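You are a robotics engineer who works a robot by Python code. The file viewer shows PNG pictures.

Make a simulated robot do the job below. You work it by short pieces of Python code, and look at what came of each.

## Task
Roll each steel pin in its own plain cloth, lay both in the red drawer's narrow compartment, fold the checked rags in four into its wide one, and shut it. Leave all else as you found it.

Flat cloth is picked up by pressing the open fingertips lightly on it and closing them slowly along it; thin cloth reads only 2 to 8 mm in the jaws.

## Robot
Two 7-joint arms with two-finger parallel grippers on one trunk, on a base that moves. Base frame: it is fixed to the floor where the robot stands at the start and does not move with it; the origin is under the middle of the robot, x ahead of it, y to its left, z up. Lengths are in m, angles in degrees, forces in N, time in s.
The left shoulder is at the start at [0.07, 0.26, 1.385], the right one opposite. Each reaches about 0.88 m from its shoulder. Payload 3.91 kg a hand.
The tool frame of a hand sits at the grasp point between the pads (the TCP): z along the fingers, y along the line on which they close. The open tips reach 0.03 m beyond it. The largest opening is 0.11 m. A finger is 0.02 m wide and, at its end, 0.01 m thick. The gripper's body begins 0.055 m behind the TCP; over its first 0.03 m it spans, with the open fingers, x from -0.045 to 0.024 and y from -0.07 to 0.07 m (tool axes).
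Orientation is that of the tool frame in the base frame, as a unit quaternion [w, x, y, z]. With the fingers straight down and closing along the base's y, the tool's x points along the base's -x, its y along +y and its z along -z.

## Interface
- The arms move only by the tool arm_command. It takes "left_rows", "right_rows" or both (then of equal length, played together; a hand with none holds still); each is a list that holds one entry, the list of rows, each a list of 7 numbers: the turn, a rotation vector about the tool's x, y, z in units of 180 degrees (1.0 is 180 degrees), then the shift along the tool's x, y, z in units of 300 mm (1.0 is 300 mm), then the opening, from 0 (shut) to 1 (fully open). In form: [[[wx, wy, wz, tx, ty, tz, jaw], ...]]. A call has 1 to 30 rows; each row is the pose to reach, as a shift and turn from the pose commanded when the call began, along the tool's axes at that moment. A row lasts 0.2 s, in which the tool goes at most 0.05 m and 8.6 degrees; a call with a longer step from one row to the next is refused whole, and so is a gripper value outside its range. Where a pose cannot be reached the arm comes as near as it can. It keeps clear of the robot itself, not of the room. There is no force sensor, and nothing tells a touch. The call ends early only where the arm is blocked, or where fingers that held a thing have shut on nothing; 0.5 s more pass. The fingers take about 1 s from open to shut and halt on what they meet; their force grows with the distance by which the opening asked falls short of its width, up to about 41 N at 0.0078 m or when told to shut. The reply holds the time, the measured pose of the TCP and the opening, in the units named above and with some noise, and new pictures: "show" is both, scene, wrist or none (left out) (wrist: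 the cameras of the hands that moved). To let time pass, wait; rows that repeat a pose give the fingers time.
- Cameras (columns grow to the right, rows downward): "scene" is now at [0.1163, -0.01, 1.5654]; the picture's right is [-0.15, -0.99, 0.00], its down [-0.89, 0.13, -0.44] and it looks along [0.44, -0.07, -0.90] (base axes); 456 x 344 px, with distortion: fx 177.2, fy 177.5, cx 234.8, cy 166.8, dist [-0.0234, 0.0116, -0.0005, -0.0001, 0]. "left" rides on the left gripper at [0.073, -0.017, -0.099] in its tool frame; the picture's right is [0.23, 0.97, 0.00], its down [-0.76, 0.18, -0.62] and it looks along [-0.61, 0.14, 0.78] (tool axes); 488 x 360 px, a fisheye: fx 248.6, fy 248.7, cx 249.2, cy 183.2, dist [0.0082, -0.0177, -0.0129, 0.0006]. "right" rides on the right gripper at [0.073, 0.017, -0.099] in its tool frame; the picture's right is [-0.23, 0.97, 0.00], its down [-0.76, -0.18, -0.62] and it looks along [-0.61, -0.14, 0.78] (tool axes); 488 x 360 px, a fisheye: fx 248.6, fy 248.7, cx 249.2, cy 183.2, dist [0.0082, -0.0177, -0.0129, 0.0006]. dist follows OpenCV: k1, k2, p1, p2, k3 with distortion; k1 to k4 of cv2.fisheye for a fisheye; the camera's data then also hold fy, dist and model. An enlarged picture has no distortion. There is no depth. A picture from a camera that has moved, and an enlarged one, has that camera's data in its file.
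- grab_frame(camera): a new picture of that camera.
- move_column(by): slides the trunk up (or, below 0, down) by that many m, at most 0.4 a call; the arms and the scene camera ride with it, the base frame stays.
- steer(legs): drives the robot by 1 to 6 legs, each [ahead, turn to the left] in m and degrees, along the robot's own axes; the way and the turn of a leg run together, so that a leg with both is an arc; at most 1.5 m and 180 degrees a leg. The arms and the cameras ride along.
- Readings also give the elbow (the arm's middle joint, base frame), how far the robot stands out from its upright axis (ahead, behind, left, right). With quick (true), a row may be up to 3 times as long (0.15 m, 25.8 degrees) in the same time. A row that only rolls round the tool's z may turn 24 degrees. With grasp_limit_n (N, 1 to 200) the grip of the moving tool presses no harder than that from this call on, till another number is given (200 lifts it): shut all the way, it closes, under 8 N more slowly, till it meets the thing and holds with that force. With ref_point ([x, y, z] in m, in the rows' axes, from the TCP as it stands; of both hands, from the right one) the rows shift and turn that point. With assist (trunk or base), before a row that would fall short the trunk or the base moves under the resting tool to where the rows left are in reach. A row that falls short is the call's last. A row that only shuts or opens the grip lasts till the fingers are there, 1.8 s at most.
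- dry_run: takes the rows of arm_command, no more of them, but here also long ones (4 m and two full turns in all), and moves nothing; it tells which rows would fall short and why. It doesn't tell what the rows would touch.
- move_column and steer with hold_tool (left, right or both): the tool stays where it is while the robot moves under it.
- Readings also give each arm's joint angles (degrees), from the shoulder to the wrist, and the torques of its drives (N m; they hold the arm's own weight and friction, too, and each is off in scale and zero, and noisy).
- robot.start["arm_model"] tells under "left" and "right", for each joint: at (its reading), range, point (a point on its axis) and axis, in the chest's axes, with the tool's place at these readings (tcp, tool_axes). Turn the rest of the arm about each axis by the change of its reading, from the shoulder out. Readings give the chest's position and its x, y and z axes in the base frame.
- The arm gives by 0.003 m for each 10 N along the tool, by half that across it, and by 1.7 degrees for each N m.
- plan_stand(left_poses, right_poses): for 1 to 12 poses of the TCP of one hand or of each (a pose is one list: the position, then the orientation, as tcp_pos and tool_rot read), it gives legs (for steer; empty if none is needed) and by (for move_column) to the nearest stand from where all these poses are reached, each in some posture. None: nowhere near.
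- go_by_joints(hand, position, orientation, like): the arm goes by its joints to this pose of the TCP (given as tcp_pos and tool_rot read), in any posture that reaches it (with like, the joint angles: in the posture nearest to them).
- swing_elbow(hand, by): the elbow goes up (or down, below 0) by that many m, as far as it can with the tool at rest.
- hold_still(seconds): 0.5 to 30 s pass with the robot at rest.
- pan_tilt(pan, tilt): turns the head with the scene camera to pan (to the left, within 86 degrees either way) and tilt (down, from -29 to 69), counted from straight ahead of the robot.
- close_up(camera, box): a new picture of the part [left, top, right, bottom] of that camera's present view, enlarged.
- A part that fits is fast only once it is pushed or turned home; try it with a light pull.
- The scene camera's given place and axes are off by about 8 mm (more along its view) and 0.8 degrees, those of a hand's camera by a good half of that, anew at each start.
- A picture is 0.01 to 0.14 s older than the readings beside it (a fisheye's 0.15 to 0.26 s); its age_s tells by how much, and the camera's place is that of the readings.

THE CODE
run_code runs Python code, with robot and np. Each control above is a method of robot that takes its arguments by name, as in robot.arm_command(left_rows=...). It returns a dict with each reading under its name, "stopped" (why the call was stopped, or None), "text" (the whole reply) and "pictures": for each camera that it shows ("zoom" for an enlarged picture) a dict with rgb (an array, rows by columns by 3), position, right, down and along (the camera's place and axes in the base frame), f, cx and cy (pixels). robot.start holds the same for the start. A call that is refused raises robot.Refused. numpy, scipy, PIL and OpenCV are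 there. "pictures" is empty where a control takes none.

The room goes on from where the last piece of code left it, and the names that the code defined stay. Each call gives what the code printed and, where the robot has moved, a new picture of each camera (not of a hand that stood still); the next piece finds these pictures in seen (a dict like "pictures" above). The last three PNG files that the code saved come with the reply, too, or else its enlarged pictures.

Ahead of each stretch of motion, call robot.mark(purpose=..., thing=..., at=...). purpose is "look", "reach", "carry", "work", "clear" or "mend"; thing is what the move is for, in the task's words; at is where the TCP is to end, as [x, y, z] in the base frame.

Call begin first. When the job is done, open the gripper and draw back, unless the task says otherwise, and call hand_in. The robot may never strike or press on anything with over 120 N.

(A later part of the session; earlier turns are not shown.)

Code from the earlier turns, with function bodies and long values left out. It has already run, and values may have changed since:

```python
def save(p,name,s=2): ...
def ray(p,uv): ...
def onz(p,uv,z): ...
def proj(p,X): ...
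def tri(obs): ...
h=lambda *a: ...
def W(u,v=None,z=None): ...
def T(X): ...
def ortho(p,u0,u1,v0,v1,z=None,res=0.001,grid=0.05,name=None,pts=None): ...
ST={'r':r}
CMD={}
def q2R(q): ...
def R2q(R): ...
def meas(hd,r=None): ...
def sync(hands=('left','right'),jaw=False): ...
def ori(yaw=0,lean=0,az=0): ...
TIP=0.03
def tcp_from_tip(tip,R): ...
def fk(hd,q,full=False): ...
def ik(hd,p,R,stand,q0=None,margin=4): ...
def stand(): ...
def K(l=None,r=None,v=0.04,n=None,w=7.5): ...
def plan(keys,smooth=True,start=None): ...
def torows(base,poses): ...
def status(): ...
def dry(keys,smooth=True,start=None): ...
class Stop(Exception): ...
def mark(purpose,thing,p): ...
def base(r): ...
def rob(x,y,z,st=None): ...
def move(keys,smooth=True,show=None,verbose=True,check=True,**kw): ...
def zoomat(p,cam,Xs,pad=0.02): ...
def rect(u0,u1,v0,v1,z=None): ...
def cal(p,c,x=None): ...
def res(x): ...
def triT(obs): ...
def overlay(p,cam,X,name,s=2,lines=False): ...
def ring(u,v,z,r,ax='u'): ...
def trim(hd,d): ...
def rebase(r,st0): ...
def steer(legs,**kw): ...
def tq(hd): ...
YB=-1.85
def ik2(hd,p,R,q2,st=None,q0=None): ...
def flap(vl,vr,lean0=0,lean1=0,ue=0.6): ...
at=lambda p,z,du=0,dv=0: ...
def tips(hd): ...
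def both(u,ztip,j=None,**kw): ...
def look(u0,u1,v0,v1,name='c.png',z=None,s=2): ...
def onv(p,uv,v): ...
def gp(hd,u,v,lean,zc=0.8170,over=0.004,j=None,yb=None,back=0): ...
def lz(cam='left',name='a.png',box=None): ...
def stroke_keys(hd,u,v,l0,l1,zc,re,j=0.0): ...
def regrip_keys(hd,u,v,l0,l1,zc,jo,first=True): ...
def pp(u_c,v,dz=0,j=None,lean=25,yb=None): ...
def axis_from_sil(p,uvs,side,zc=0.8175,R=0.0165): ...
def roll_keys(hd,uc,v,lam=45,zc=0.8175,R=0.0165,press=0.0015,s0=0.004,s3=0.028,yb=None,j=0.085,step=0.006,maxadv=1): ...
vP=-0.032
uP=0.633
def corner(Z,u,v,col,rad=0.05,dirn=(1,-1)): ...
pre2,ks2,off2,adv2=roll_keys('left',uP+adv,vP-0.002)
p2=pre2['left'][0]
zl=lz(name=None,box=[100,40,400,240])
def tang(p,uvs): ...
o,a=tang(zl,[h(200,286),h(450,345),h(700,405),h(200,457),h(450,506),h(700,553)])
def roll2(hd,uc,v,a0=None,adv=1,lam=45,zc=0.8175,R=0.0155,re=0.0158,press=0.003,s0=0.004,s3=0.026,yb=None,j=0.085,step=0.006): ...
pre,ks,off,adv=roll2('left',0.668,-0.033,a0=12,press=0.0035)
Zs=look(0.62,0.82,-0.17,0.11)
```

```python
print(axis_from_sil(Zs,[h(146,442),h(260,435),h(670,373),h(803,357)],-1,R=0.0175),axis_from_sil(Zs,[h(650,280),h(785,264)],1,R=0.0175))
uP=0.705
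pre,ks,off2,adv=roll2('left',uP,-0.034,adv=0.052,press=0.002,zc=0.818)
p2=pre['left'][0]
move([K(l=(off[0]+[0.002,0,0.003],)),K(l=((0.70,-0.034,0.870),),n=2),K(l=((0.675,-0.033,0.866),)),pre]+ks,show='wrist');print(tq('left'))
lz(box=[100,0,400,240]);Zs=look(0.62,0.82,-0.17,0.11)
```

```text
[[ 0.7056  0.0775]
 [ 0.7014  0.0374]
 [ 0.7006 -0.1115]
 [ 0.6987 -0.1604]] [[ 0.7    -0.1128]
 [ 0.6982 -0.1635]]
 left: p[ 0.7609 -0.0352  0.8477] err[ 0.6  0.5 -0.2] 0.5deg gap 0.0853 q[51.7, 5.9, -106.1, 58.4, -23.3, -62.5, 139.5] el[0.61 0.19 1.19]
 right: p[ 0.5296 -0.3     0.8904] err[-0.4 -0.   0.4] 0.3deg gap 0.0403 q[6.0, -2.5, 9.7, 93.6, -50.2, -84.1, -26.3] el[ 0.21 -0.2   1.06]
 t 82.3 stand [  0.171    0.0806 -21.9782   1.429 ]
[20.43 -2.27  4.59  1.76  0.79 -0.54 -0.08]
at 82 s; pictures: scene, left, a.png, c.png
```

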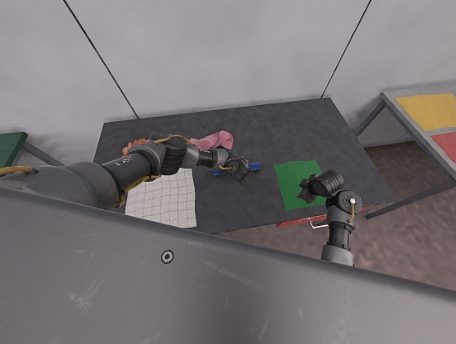

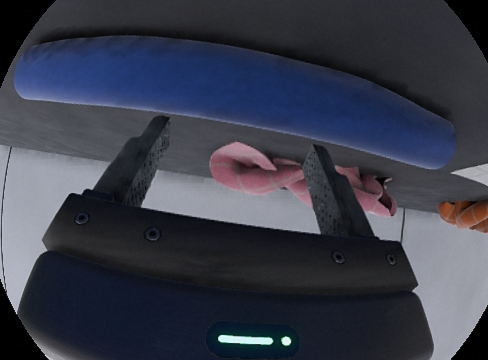

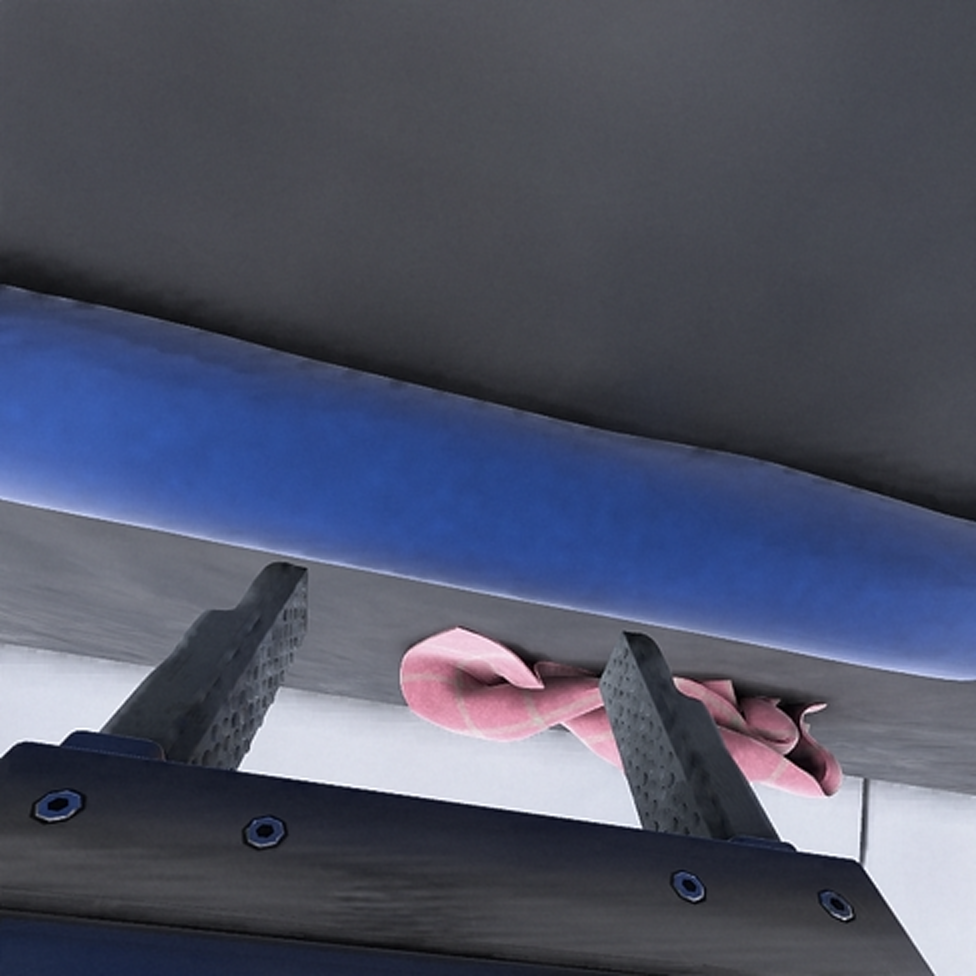

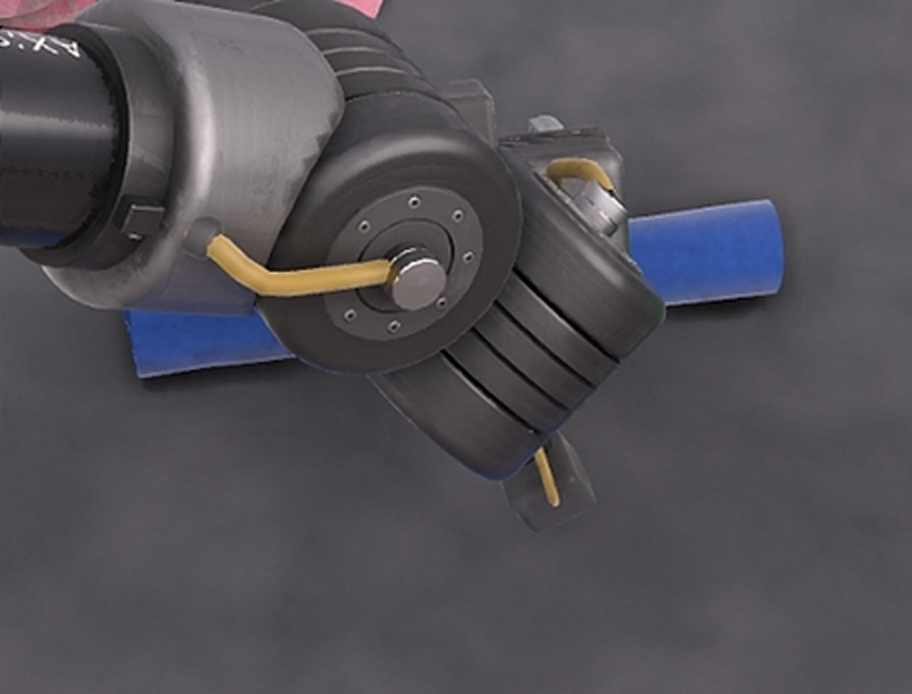

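```python
a=axis_from_sil(Zs,[h(138,377),h(290,357),h(670,305),h(779,292)],-1,R=0.0175);print(a,axis_from_sil(Zs,[h(640,214),h(768,199)],1,R=0.0175))
uP=float(a[1:3,0].mean())+0.0005
pre,ks,off2,adv=roll2('left',uP,-0.035,a0=-20,adv=0.758-uP,press=0.004);print(uP,adv)
p2=pre['left'][0]
move([K(l=((0.745,-0.035,0.866),),n=2),K(l=(p2+[0.002,0,0.002],),n=2)]+ks,show='wrist');print(tq('left'))
lz(box=[100,0,400,240]);Zs=look(0.66,0.84,-0.17,0.11)
```

```text
[[ 0.7324  0.077 ]
 [ 0.7311  0.022 ]
 [ 0.7285 -0.118 ]
 [ 0.7269 -0.1586]] [[ 0.7284 -0.1156]
 [ 0.7266 -0.1643]]
0.730284219886173 0.027715780113827027
 left: p[ 0.7607 -0.0354  0.8497] err[1.8 0.6 2.7] 0.6deg gap 0.0853 q[51.7, 6.0, -106.2, 58.8, -22.9, -63.1, 139.6] el[0.61 0.2  1.19]
 right: p[ 0.5291 -0.2999  0.8905] err[-0.9  0.1  0.5] 0.3deg gap 0.0403 q[6.0, -2.5, 9.7, 93.6, -50.2, -84.1, -26.3] el[ 0.21 -0.2   1.06]
 t 84.8 stand [  0.1703   0.0809 -21.9782   1.4289]
[14.63 -2.66  3.93  2.25 -0.06  0.66 -0.23]
at 85 s; pictures: scene, a.png, c.png
```

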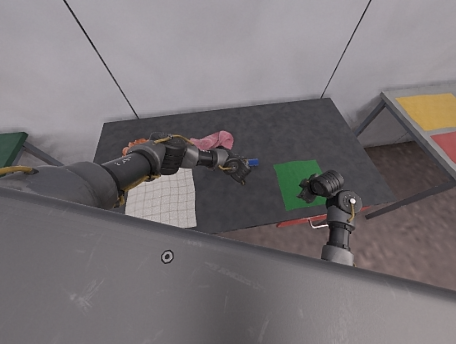

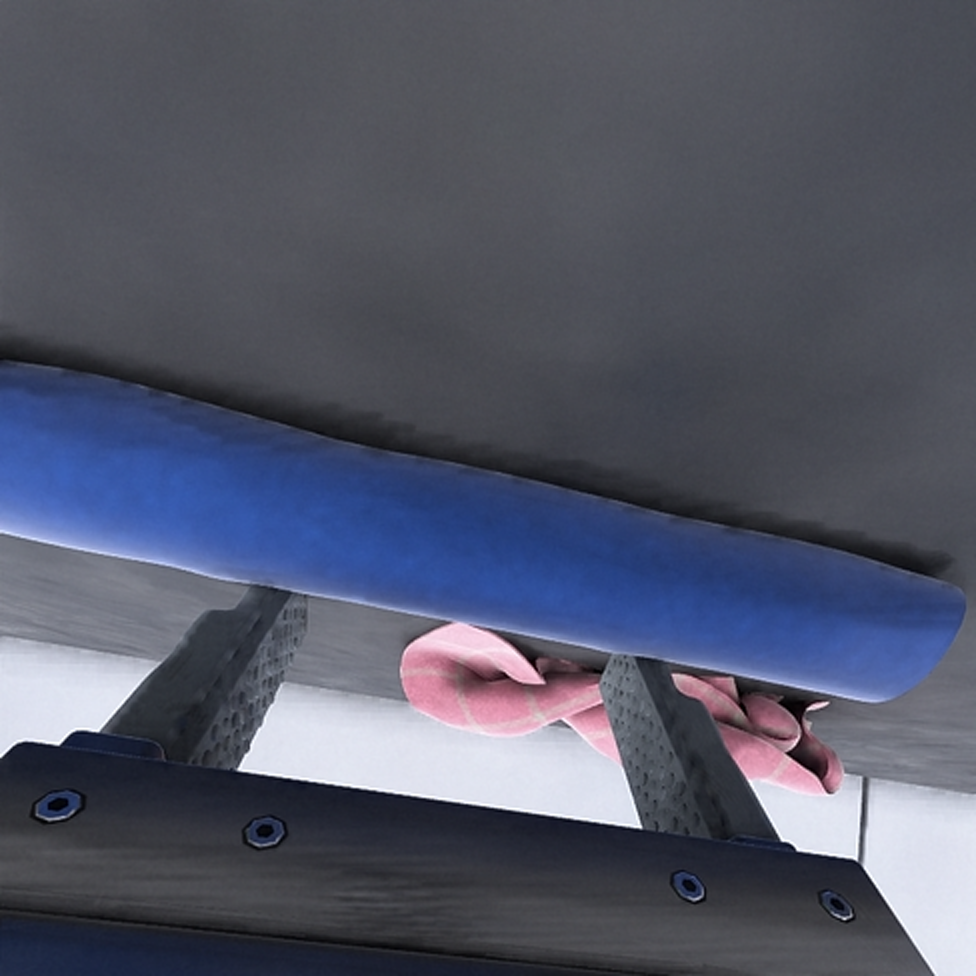

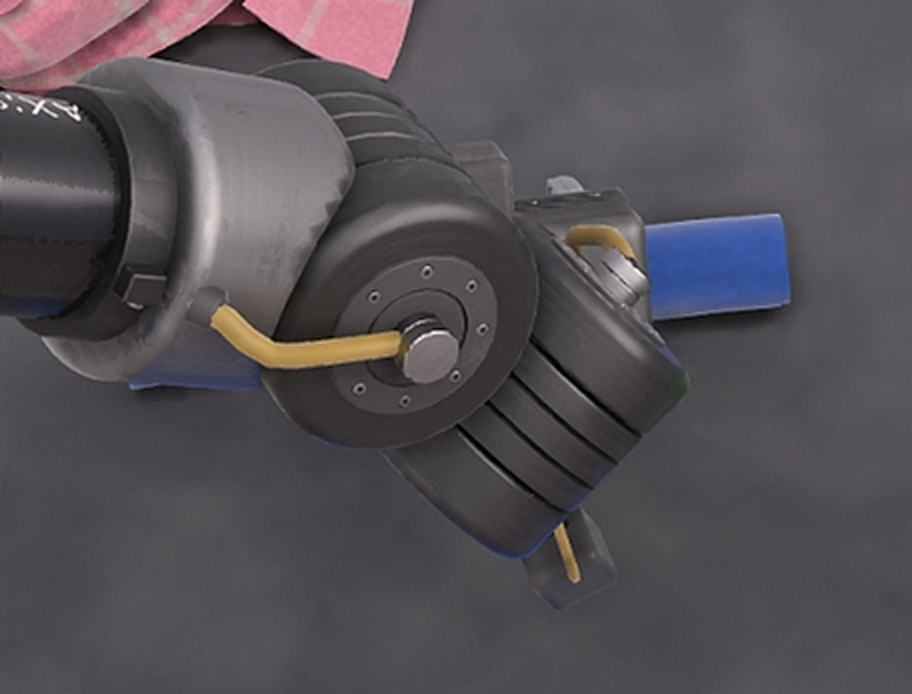

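```python
def tp(tip,R,j=None): return (tcp_from_tip(tip,R),R,j)
Rg=ori(90+YB,25,90+YB);Rg2=ori(90+YB,35,90+YB)
kA=[K(l=(CMD['left'][0]+[0.004,0,0.012],),v=0.01),K(l=((0.72,0.05,0.90),ori(0,35,0),0.07),r=tp((0.6,-0.255,0.84),Rg,0.11)),K(l=((0.70,0.42,0.91),ori(0,10,0),0.05)),K(l=((0.728,0.6205,0.895),ori(0),0.048),r=tp((0.602,-0.256,0.815),Rg,0.11))]
kB=[K(l=((0.728,0.6205,0.852),),r=tp((0.602,-0.256,0.803),Rg)),K(l=((0.728,0.6205,0.89),),r=tp((0.574,-0.02,0.805),Rg2))]
dry(kA+kB)
dry([K(l=k['left']) for k in kA+kB]);dry([K(r=k['right']) for k in kA+kB if k['right'] is not None])
```

```text
dry 36 : every row is in reach
dry 23 : every row is in reach
dry 18 : every row is in reach
at 85 s; pictures: scene
```

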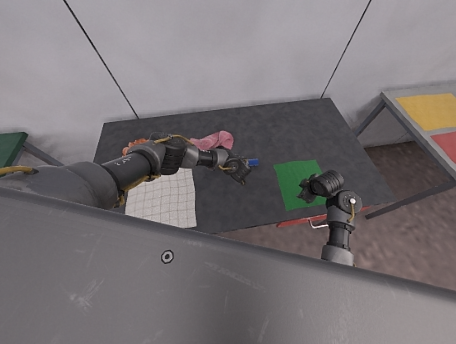

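```python
mark('reach','short steel pin and green cloth',(0.728,0.6205,0.852))
r=move(kA,show='wrist')
overlay(r['pictures']['left'],'left',ring(0.6641,0.6204,0.825,0.015)+ring(0.793,0.6204,0.825,0.015),'a.png')
Zs=look(0.66,0.84,-0.19,0.12)
```

```text
left: p[0.7256 0.6211 0.8976] err[-2.4  0.6  2.6] 0.2deg gap 0.0493 q[31.8, 72.0, -70.9, 57.8, -50.0, 5.2, 96.8] el[0.54 0.59 1.31]
 right: p[ 0.6008 -0.2689  0.8424] err[-0.8 -0.2  0.2] 0.2deg gap 0.11 q[32.3, -1.5, 18.5, 39.1, -57.7, -78.7, -67.8] el[ 0.35 -0.27  1.12]
 t 90.4 stand [  0.1706   0.081  -21.9782   1.4282]
at 90 s; pictures: scene, right, left, a.png, c.png
```

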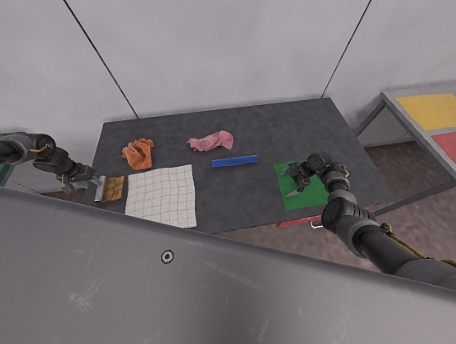

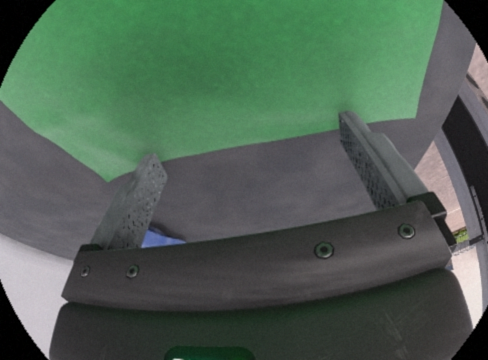

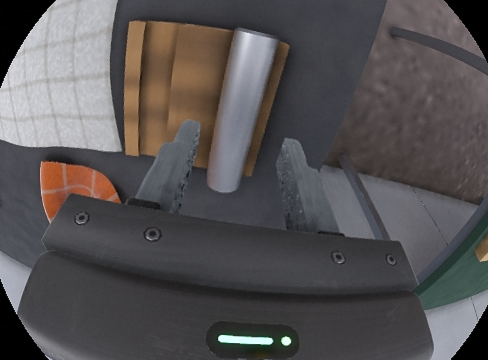

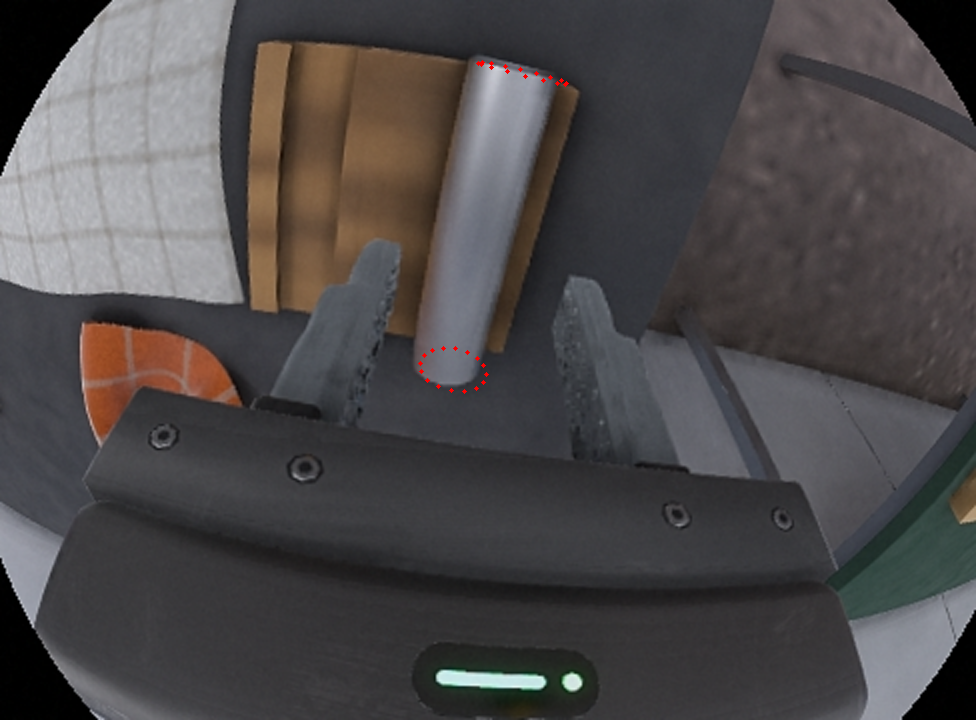

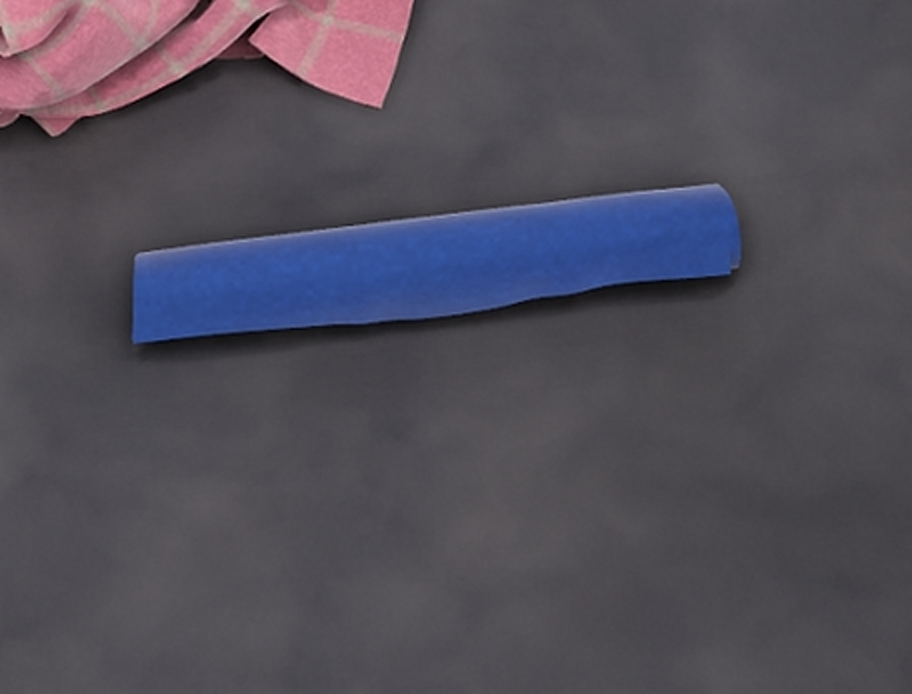

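```python
print(axis_from_sil(Zs,[h(140,254),h(400,220),h(715,184)],1,R=0.0175))
trim('left',(-0.002,0.0005,0.002))
move([K(l=((0.726,0.619,0.866),),r=tp((0.602,-0.256,0.8075),Rg),v=0.015),K(l=((0.726,0.619,0.8515),),r=tp((0.602,-0.256,0.8025),Rg),v=0.008)],check=False)
print(tq('right'))
r=move([K(l=(None,None,0.0))],show='wrist',check=False,grasp_limit_n=200)
```

```text
[[ 0.7791  0.0735]
 [ 0.7773 -0.0316]
 [ 0.7726 -0.161 ]]
 left: p[0.7258 0.6199 0.8519] err[-0.2  0.9  0.4] 0.3deg gap 0.0493 q[30.9, 64.7, -72.4, 46.0, -46.9, 7.9, 92.7] el[0.55 0.56 1.27]
 right: p[ 0.6015 -0.2685  0.8323] err[-0.1  0.2  2.6] 0.2deg gap 0.11 q[32.8, -0.8, 16.2, 36.0, -54.0, -75.6, -70.6] el[ 0.35 -0.28  1.13]
 t 92.1 stand [  0.1706   0.0813 -21.9782   1.4282]
[13.42 -0.13 -0.49  4.2  -0.28 -0.13  0.  ]
 left: p[0.7256 0.619  0.8515] err[-0.4 -0.  -0. ] 0.2deg gap 0.0295 q[30.7, 64.7, -72.3, 46.2, -46.9, 8.0, 92.8] el[0.55 0.56 1.27]
 right: p[ 0.6014 -0.2684  0.8323] err[-0.1  0.2  2.6] 0.2deg gap 0.11 q[32.8, -0.8, 16.2, 36.1, -54.0, -75.6, -70.6] el[ 0.35 -0.28  1.13]
 t 93.3 stand [  0.1706   0.0815 -21.9839   1.4282]
at 93 s; pictures: scene, right, left
```

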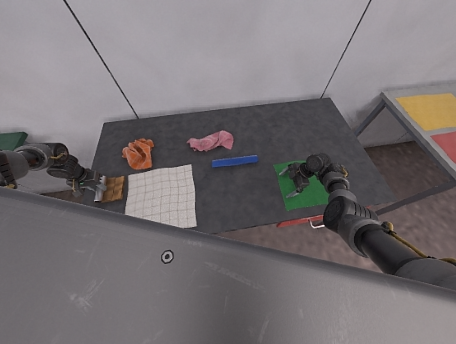

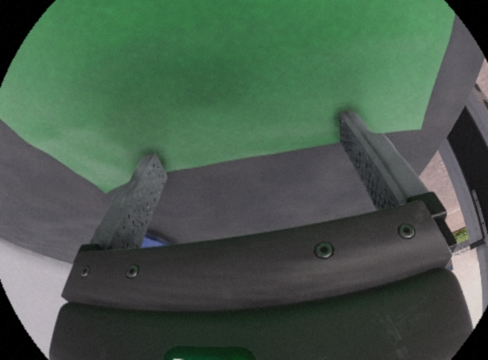

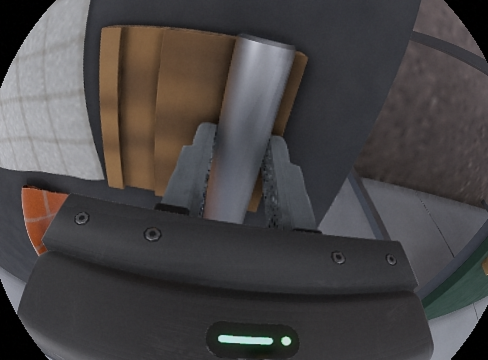

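```python
mark('carry','short steel pin and green cloth',(0.582,-0.037,0.829))
r=move([K(l=((0.726,0.619,0.865),),r=tp((0.601,-0.244,0.8033),Rg),v=0.008),K(l=((0.70,0.59,0.895),),r=tp((0.582,-0.02,0.8048),Rg2),v=0.025)],show='wrist')
Zs=look(0.42,0.82,-0.3,0.1)
ortho(Zs,0.42,0.82,-0.3,0.1,res=0.0005,grid=0.05,name='a.png');
```

```text
left: p[0.7002 0.5901 0.895 ] err[0.2 0.1 0. ] 0.2deg gap 0.0295 q[28.7, 75.3, -71.9, 71.2, -46.0, -0.1, 105.6] el[0.53 0.6  1.32]
 right: p[ 0.5817 -0.0369  0.8312] err[0.2 0.3 1.8] 0.1deg gap 0.11 q[25.8, -7.7, -17.1, 43.5, -66.0, -50.2, -31.9] el[ 0.34 -0.2   1.11]
 t 97.4 stand [  0.1713   0.0821 -21.9782   1.4291]
at 97 s; pictures: scene, right, left, c.png, a.png
```

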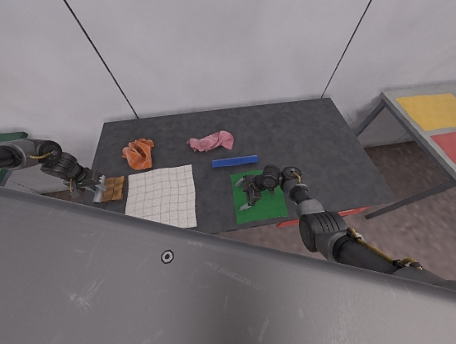

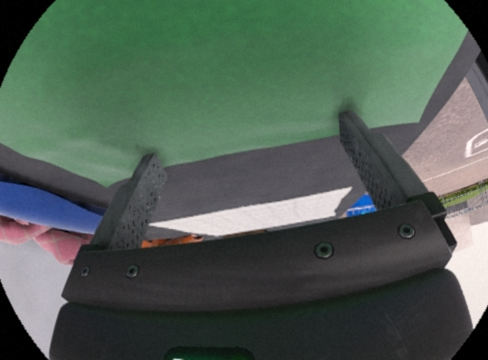

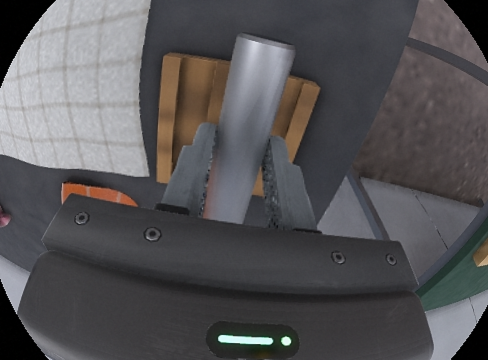

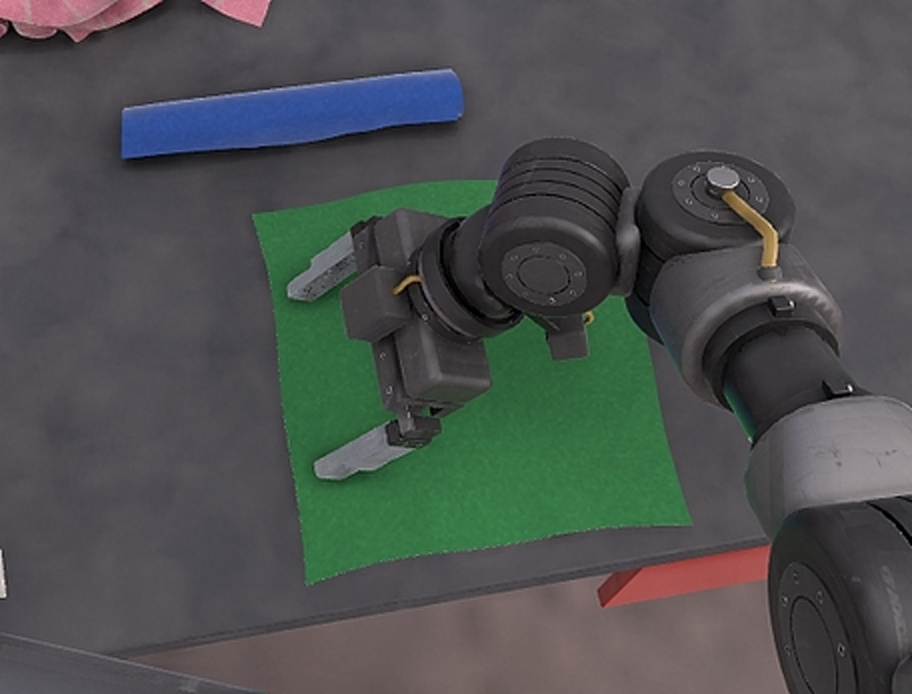

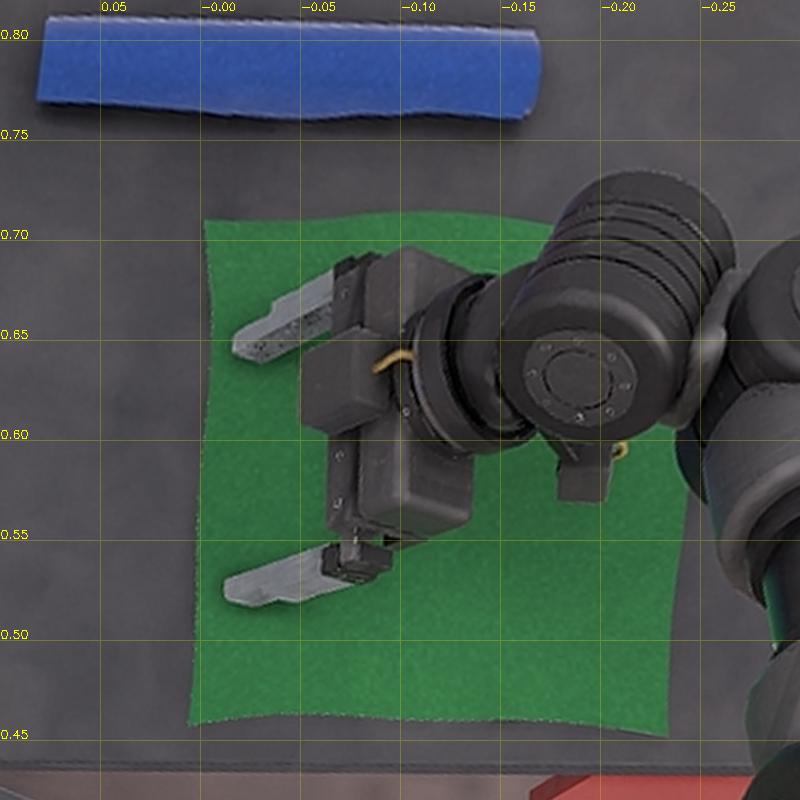

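```python
YB=-1.6
rup=tp((0.575,-0.04,0.83),Rg2)
carry=[K(l=((0.66,0.5,0.895),ori(-15)),r=rup),K(l=((0.58,0.1,0.885),ori(-75)),r=((0.49,-0.31,0.875),ori(90+YB),0.03)),K(l=((0.548,-0.108,0.865),ori(-90+YB))),K(l=((0.548,-0.116,0.845),),v=0.012)]
dry(carry)
```

```text
dry 22 : every row is in reach
at 97 s; pictures: scene
```

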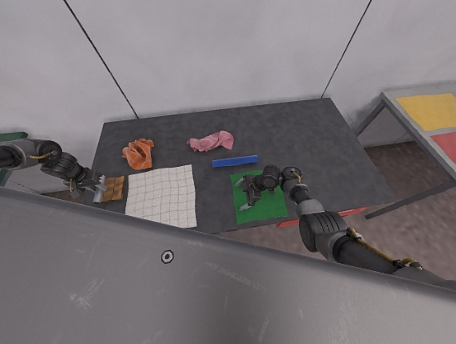

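```python
mark('carry','short steel pin',(0.548,-0.116,0.841))
move(carry);print(tq('left'))
e=meas('left')[0]-CMD['left'][0]
r=move([K(l=((0.548,-0.116,0.8405),),v=0.003)],show='wrist');print(tq('left'))
```

```text
left: p[ 0.5506 -0.1161  0.8428] err[ 2.6 -0.1 -2.2] 0.6deg gap 0.0295 q[54.1, -10.3, -101.3, 52.1, -64.3, -25.1, 81.1] el[0.57 0.09 1.21]
 right: p[ 0.4894 -0.3094  0.8758] err[-0.6  0.6  0.8] 0.2deg gap 0.0301 q[42.5, 31.4, -69.1, 84.5, -76.9, -37.8, 20.6] el[ 0.29 -0.43  1.19]
 t 103.0 stand [  0.1713   0.0803 -21.9782   1.4292]
[20.27 -7.99  6.06  3.33 -0.02  0.11 -0.05]
 left: p[ 0.5501 -0.1167  0.8406] err[ 2.1 -0.7  0.1] 0.4deg gap 0.0295 q[53.8, -10.4, -101.4, 51.6, -63.5, -24.9, 80.5] el[0.57 0.1  1.21]
 right: p[ 0.4884 -0.3094  0.8757] err[-1.6  0.6  0.7] 0.2deg gap 0.0301 q[42.4, 31.5, -69.1, 84.4, -76.7, -37.8, 20.5] el[ 0.29 -0.44  1.19]
 t 103.8 stand [  0.1704   0.081  -21.9782   1.4294]
[18.28 -6.24  4.99  2.32 -0.1  -0.08 -0.07]
at 104 s; pictures: scene, right, left
```

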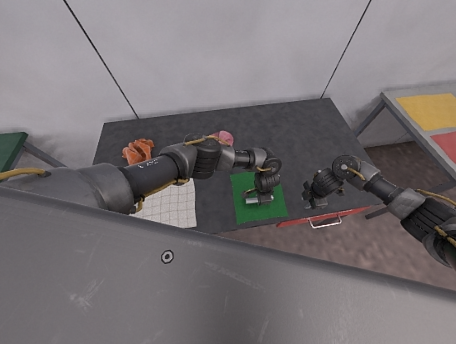

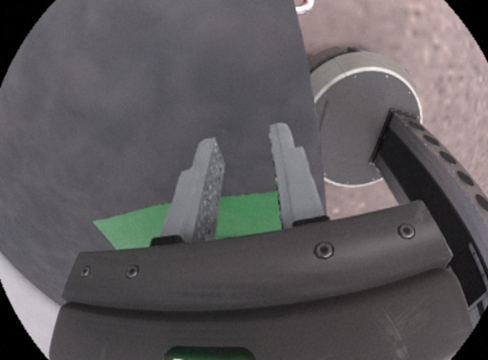

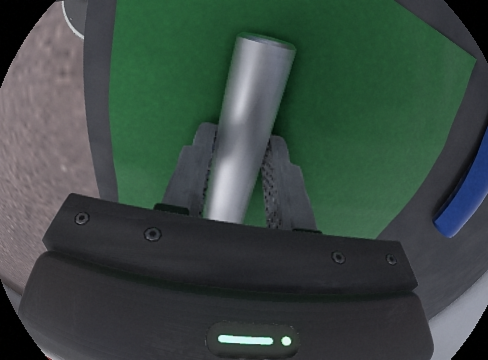

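```python
trim('left',(0.0018,0,-0.001))
mark('clear','short steel pin',(0.55,-0.116,0.875))
move([K(l=(CMD['left'][0]+[0,0,0.0015],None,0.046),n=3)],check=False,verbose=False)
RL=ori(-90+YB);RR=ori(90+YB)
pL=np.array([0.4865,-0.016,0]);pR=np.array([0.481,-0.213,0])
go=[K(l=((0.548,-0.112,0.874),None,0.046),r=((0.485,-0.30,0.87),),v=0.02),K(l=(at(pL,0.866),RL,0.034),r=(at(pR,0.86),RR,0.034)),K(l=(at(pL,0.836),),r=(at(pR,0.836),),v=0.012)]
dry(go+[K(l=(at(pL,0.83),),r=(at(pR,0.83),)),K(l=(at(pL,0.871,0.05),),r=(at(pR,0.871,0.05),)),K(l=(at(pL,0.866,0.1),),r=(at(pR,0.866,0.1),))])
mark('reach','green cloth',at(pL,0.83))
r=move(go,show='wrist')
```

```text
dry 14 : every row is in reach
 left: p[ 0.4864 -0.0166  0.8353] err[-0.1 -0.6 -0.7] 0.5deg gap 0.0338 q[50.4, 3.2, -105.6, 82.6, -66.6, -36.9, 98.0] el[0.6  0.18 1.18]
 right: p[ 0.48   -0.2122  0.8365] err[-1.   0.8  0.5] 0.2deg gap 0.0329 q[45.3, 22.3, -86.9, 83.8, -67.6, -38.4, 32.2] el[ 0.33 -0.39  1.18]
 t 106.8 stand [  0.1708   0.0806 -21.9782   1.4287]
at 107 s; pictures: scene, right, left
```

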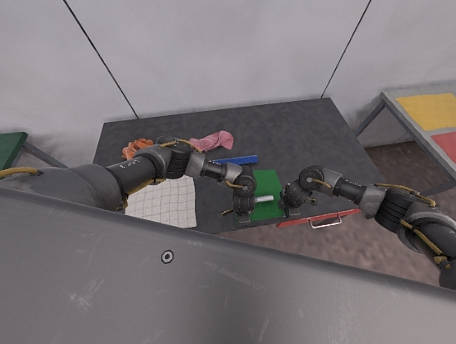

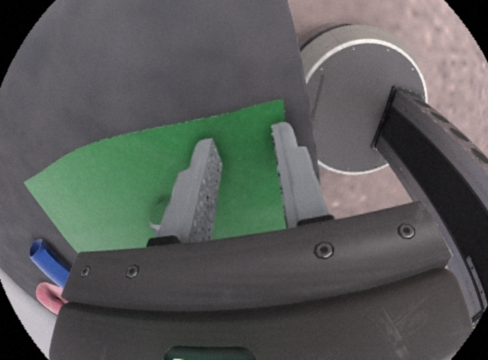

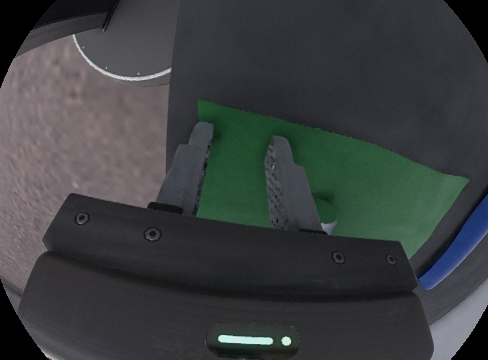

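```python
mark('work','green cloth',(0.586,-0.018,0.866))
move([K(l=(at(pL,0.8302),),r=(at(pR,0.829),),n=2),K(l=(at(pL,0.8302,0.015,-0.0005),None,0.0),r=(at(pR,0.829,0.015,-0.0005),None,0.0),n=8),K(l=(None,),r=(None,),n=2)],smooth=False,check=False)
assert ST['r']['left_finger_gap']>0.0012 and ST['r']['right_finger_gap']>0.0012
def both(u,ztip,j=None,**kw): return K(l=((u+0.0028,-0.0165-(u-0.499)*0.028,ztip+TIP),None,j),r=((u-0.0028,-0.2135-(u-0.499)*0.028,ztip+TIP),None,j),**kw)
r=move([both(0.502,0.816),both(0.513,0.831),both(0.533,0.841,n=2),both(0.552,0.840,n=2),both(0.566,0.837,n=2)],show='wrist')
Zs=look(0.47,0.73,-0.26,0.03,name='b.png')
r=move([both(0.584,0.8365,0.04,n=5)],smooth=False,show='wrist')
lz();Zs=look(0.47,0.73,-0.26,0.03)
```

```text
left: p[ 0.5011 -0.0178  0.8316] err[-0.4 -1.3  1.4] 0.3deg gap 0.0022 q[51.0, 3.8, -105.3, 80.3, -64.8, -35.0, 94.2] el[0.6  0.18 1.18]
 right: p[ 0.4941 -0.2122  0.8312] err[-1.9  1.3  2.2] 0.2deg gap 0.0022 q[45.9, 20.4, -86.8, 79.4, -66.6, -36.9, 29.5] el[ 0.34 -0.38  1.18]
 t 109.5 stand [  0.1698   0.081  -21.9782   1.4287]
 left: p[ 0.5692 -0.0188  0.8664] err[ 0.4 -0.4 -0.6] 0.2deg gap 0.0022 q[57.2, 6.9, -102.5, 79.2, -67.2, -28.7, 90.5] el[0.63 0.19 1.22]
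 right: p[ 0.5619 -0.2152  0.8672] err[-1.3  0.1  0.2] 0.3deg gap 0.0022 q[52.2, 14.8, -84.3, 70.0, -71.2, -31.8, 27.5] el[ 0.39 -0.36  1.2 ]
 t 112.3 stand [  0.1707   0.0806 -21.9782   1.4297]
 left: p[ 0.5873 -0.0192  0.8657] err[ 0.5 -0.3 -0.8] 0.3deg gap 0.0397 q[57.9, 7.2, -102.2, 76.3, -66.4, -26.8, 87.4] el[0.63 0.19 1.22]
 right: p[ 0.5801 -0.2162  0.867 ] err[-1.1 -0.3  0.5] 0.3deg gap 0.0403 q[53.4, 12.6, -84.3, 64.6, -70.3, -30.1, 24.6] el[ 0.4  -0.35  1.21]
 t 113.8 stand [  0.1707   0.0807 -21.9782   1.4297]
at 114 s; pictures: scene, right, left, b.png, a.png, c.png
```

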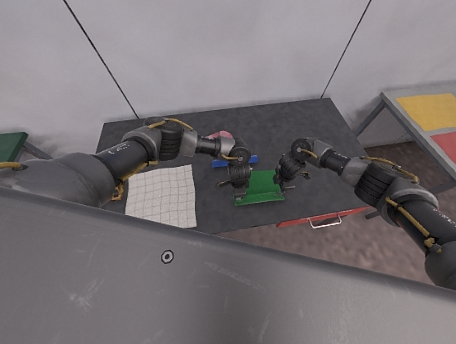

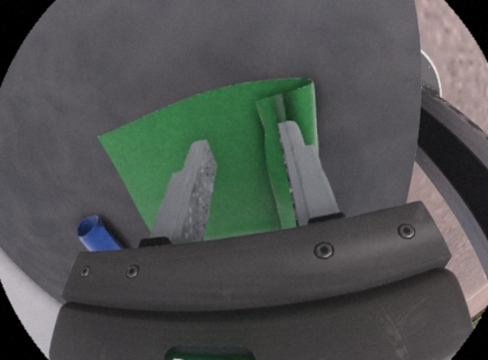

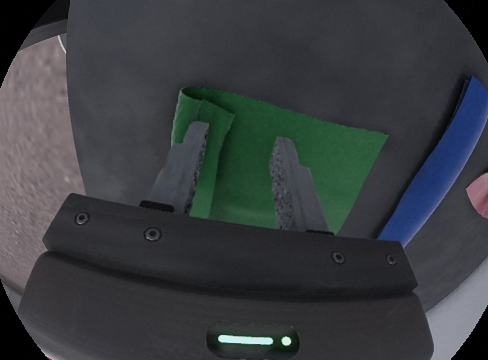

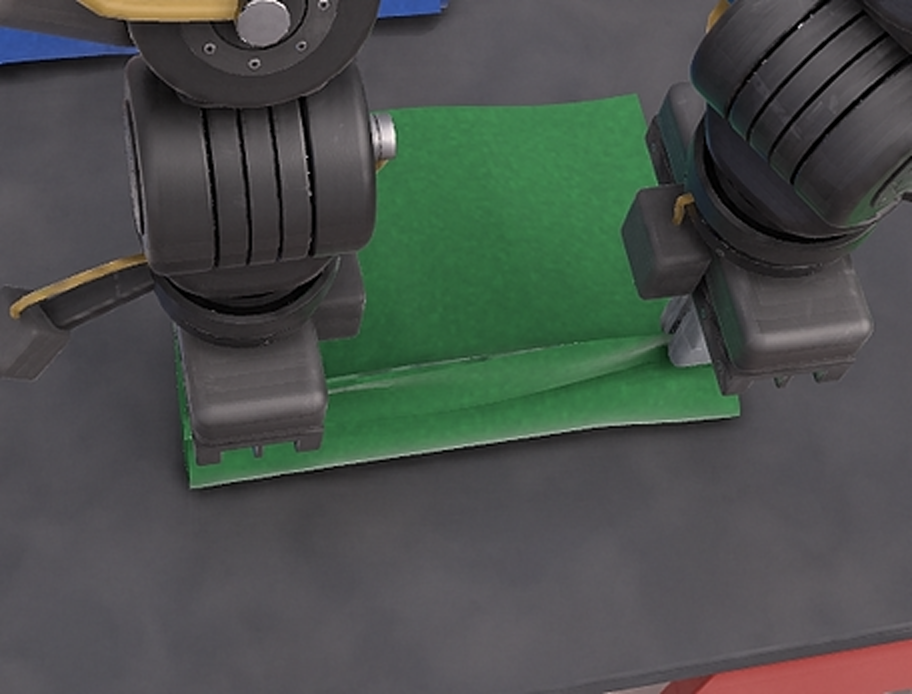

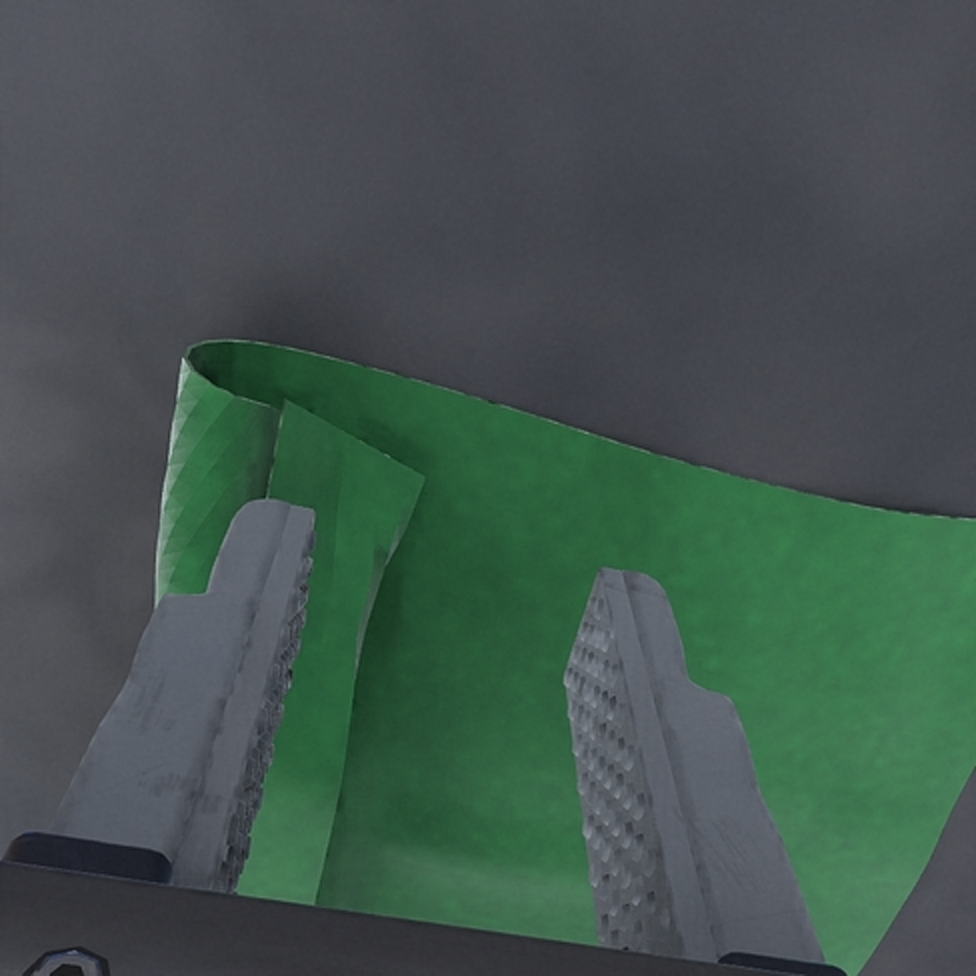

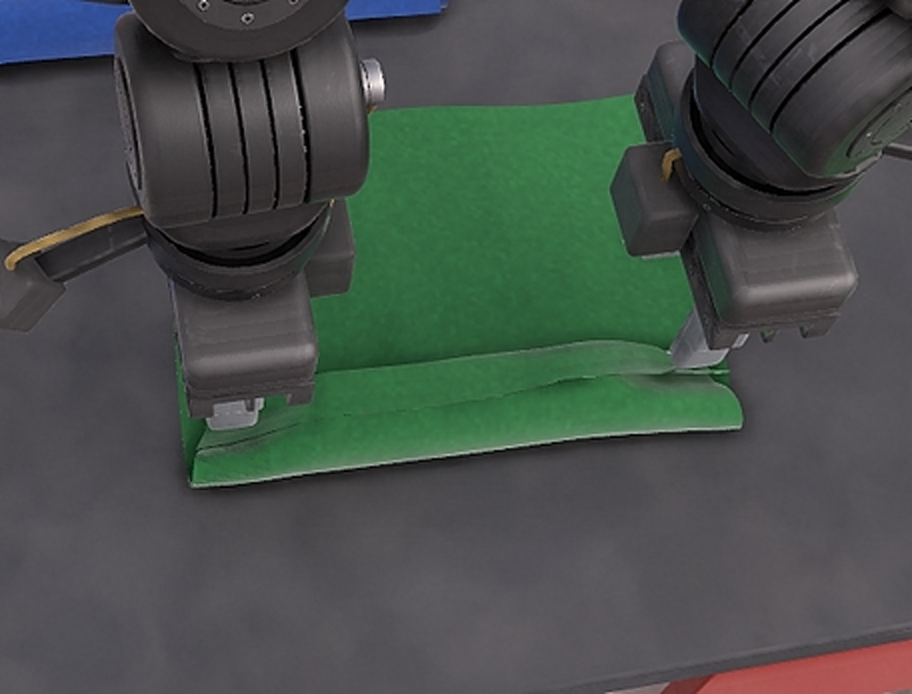

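```python
a=axis_from_sil(Zs,[h(330,471),h(400,461),h(470,451),h(550,440),h(610,434)],-1,zc=0.8165,R=0.016);print(a)
print(T(onz(Zs,[h(320,372),h(450,357),h(600,340)],0.83)))
uP=float(a[1:4,0].mean());vP=-0.117
def two_strokes(hd,u,v):
    k=lambda p,**kw:K(**{hd[0]:p},**kw)
    return [k(gp(hd,u+0.001,v,26,over=0.003),v=0.01)]+stroke_keys(hd,u,v,26,-24,0.817,0.0158)+regrip_keys(hd,u+0.0138,v,-24,26,0.8175,0.042)+stroke_keys(hd,u+0.0138,v,26,-24,0.8185,0.016)
away=K(l=(CMD['left'][0]+[-0.003,0,0.015],),r=(CMD['right'][0]+[-0.003,0,0.015],))
for hd,first in (('right',K(r=gp('right',uP+0.001,vP,26,back=0.036,j=0.041),l=((0.58,0.16,0.90),ori(-70)))),('left',K(l=gp('left',uP+0.001,vP,26,back=0.036,j=0.041),r=((0.54,-0.36,0.89),)))):
    ks=[away,first]+two_strokes(hd,uP,vP)
    dry(ks)
    p1,k1,o1,a1=roll2(hd,uP+0.028,vP);p2,k2,o2,a2=roll2(hd,uP+0.028+a1,vP)
    dry(ks+[K(**{hd[0]:gp(hd,uP+0.028,vP,-15,back=0.03)}),p1]+k1+[p2]+k2)
```

```text
[[ 0.5546 -0.0575]
 [ 0.5537 -0.0876]
 [ 0.5528 -0.1178]
 [ 0.5517 -0.1525]
 [ 0.5498 -0.1784]]
[[ 0.5768 -0.0606  0.83  ]
 [ 0.5738 -0.1167  0.83  ]
 [ 0.5703 -0.1821  0.83  ]]
dry 33 : every row is in reach
dry 77 : every row is in reach
dry 32 : left hand would fall short: row 16, 17 (row 16: the arm would meet the robot's body; short by 0.002 m and 3.0 degrees; the last pose is in reach with the trunk moved by -0.1 m; with assist the robot looks for a place from which the rows are in reach)
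dry 76 : left hand would fall short: row 7 (row 7: the arm would meet the robot's body; short by 0.003 m and 4.0 degrees; another posture of the arm reaches the last pose; with assist the robot looks for a place from which the rows are in reach)
at 114 s; pictures: scene
```

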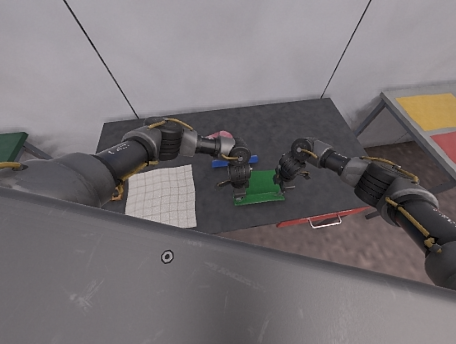

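```python
uP=0.554;hd='right'
trim('right',(-0.001,0,0.0003))
mark('work','short steel pin in green cloth',gp(hd,uP,vP,0)[0])
move([away,K(r=gp('right',uP+0.001,vP,26,back=0.036,j=0.041),l=((0.58,0.16,0.90),ori(-70))),K(r=gp(hd,uP+0.001,vP,26,over=0.003),v=0.01)])
lz('right','b.png')
move([K(r=gp(hd,uP,vP,26,over=0.003,j=0.0))],check=False,grasp_limit_n=25)
r=move(stroke_keys(hd,uP,vP,26,-24,0.817,0.0158),smooth=False,show='wrist')
uP+=0.0158*np.radians(50)
lz('right');Zs=look(0.47,0.73,-0.26,0.03)
```

```text
left: p[0.5797 0.16   0.8996] err[-0.3  0.  -0.4] 0.3deg gap 0.0397 q[55.1, 35.1, -99.2, 108.4, -69.6, -36.1, 111.2] el[0.65 0.38 1.24]
 right: p[ 0.543  -0.1168  0.8412] err[-0.1 -0.2 -0.1] 0.3deg gap 0.0403 q[45.6, 16.2, -102.4, 89.3, -28.6, -56.9, 20.7] el[ 0.35 -0.36  1.16]
 t 116.4 stand [  0.1712   0.0809 -21.9782   1.428 ]
 left: p[0.5795 0.1599 0.8998] err[-0.5 -0.1 -0.2] 0.2deg gap 0.0397 q[55.1, 35.1, -99.2, 108.4, -69.6, -36.1, 111.2] el[0.65 0.38 1.24]
 right: p[ 0.5424 -0.1168  0.8411] err[ 0.2 -0.1 -0.2] 0.4deg gap 0.0313 q[45.6, 16.2, -102.5, 89.3, -28.4, -56.9, 20.6] el[ 0.35 -0.36  1.16]
 t 117.4 stand [  0.1708   0.0809 -21.9782   1.428 ]
 left: p[0.579  0.1598 0.9   ] err[-1.  -0.2  0. ] 0.3deg gap 0.0397 q[55.0, 35.1, -99.2, 108.2, -69.4, -36.1, 110.9] el[0.65 0.38 1.24]
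 right: p[ 0.5787 -0.1176  0.8416] err[-0.1  0.1 -0.1] 0.3deg gap 0.0316 q[39.3, -15.1, -18.4, 22.7, -45.7, -87.6, -41.7] el[ 0.41 -0.18  1.17]
 t 120.6 stand [  0.1702   0.0806 -21.9782   1.4292]
at 122 s; pictures: scene, right, left, b.png, a.png, c.png
```

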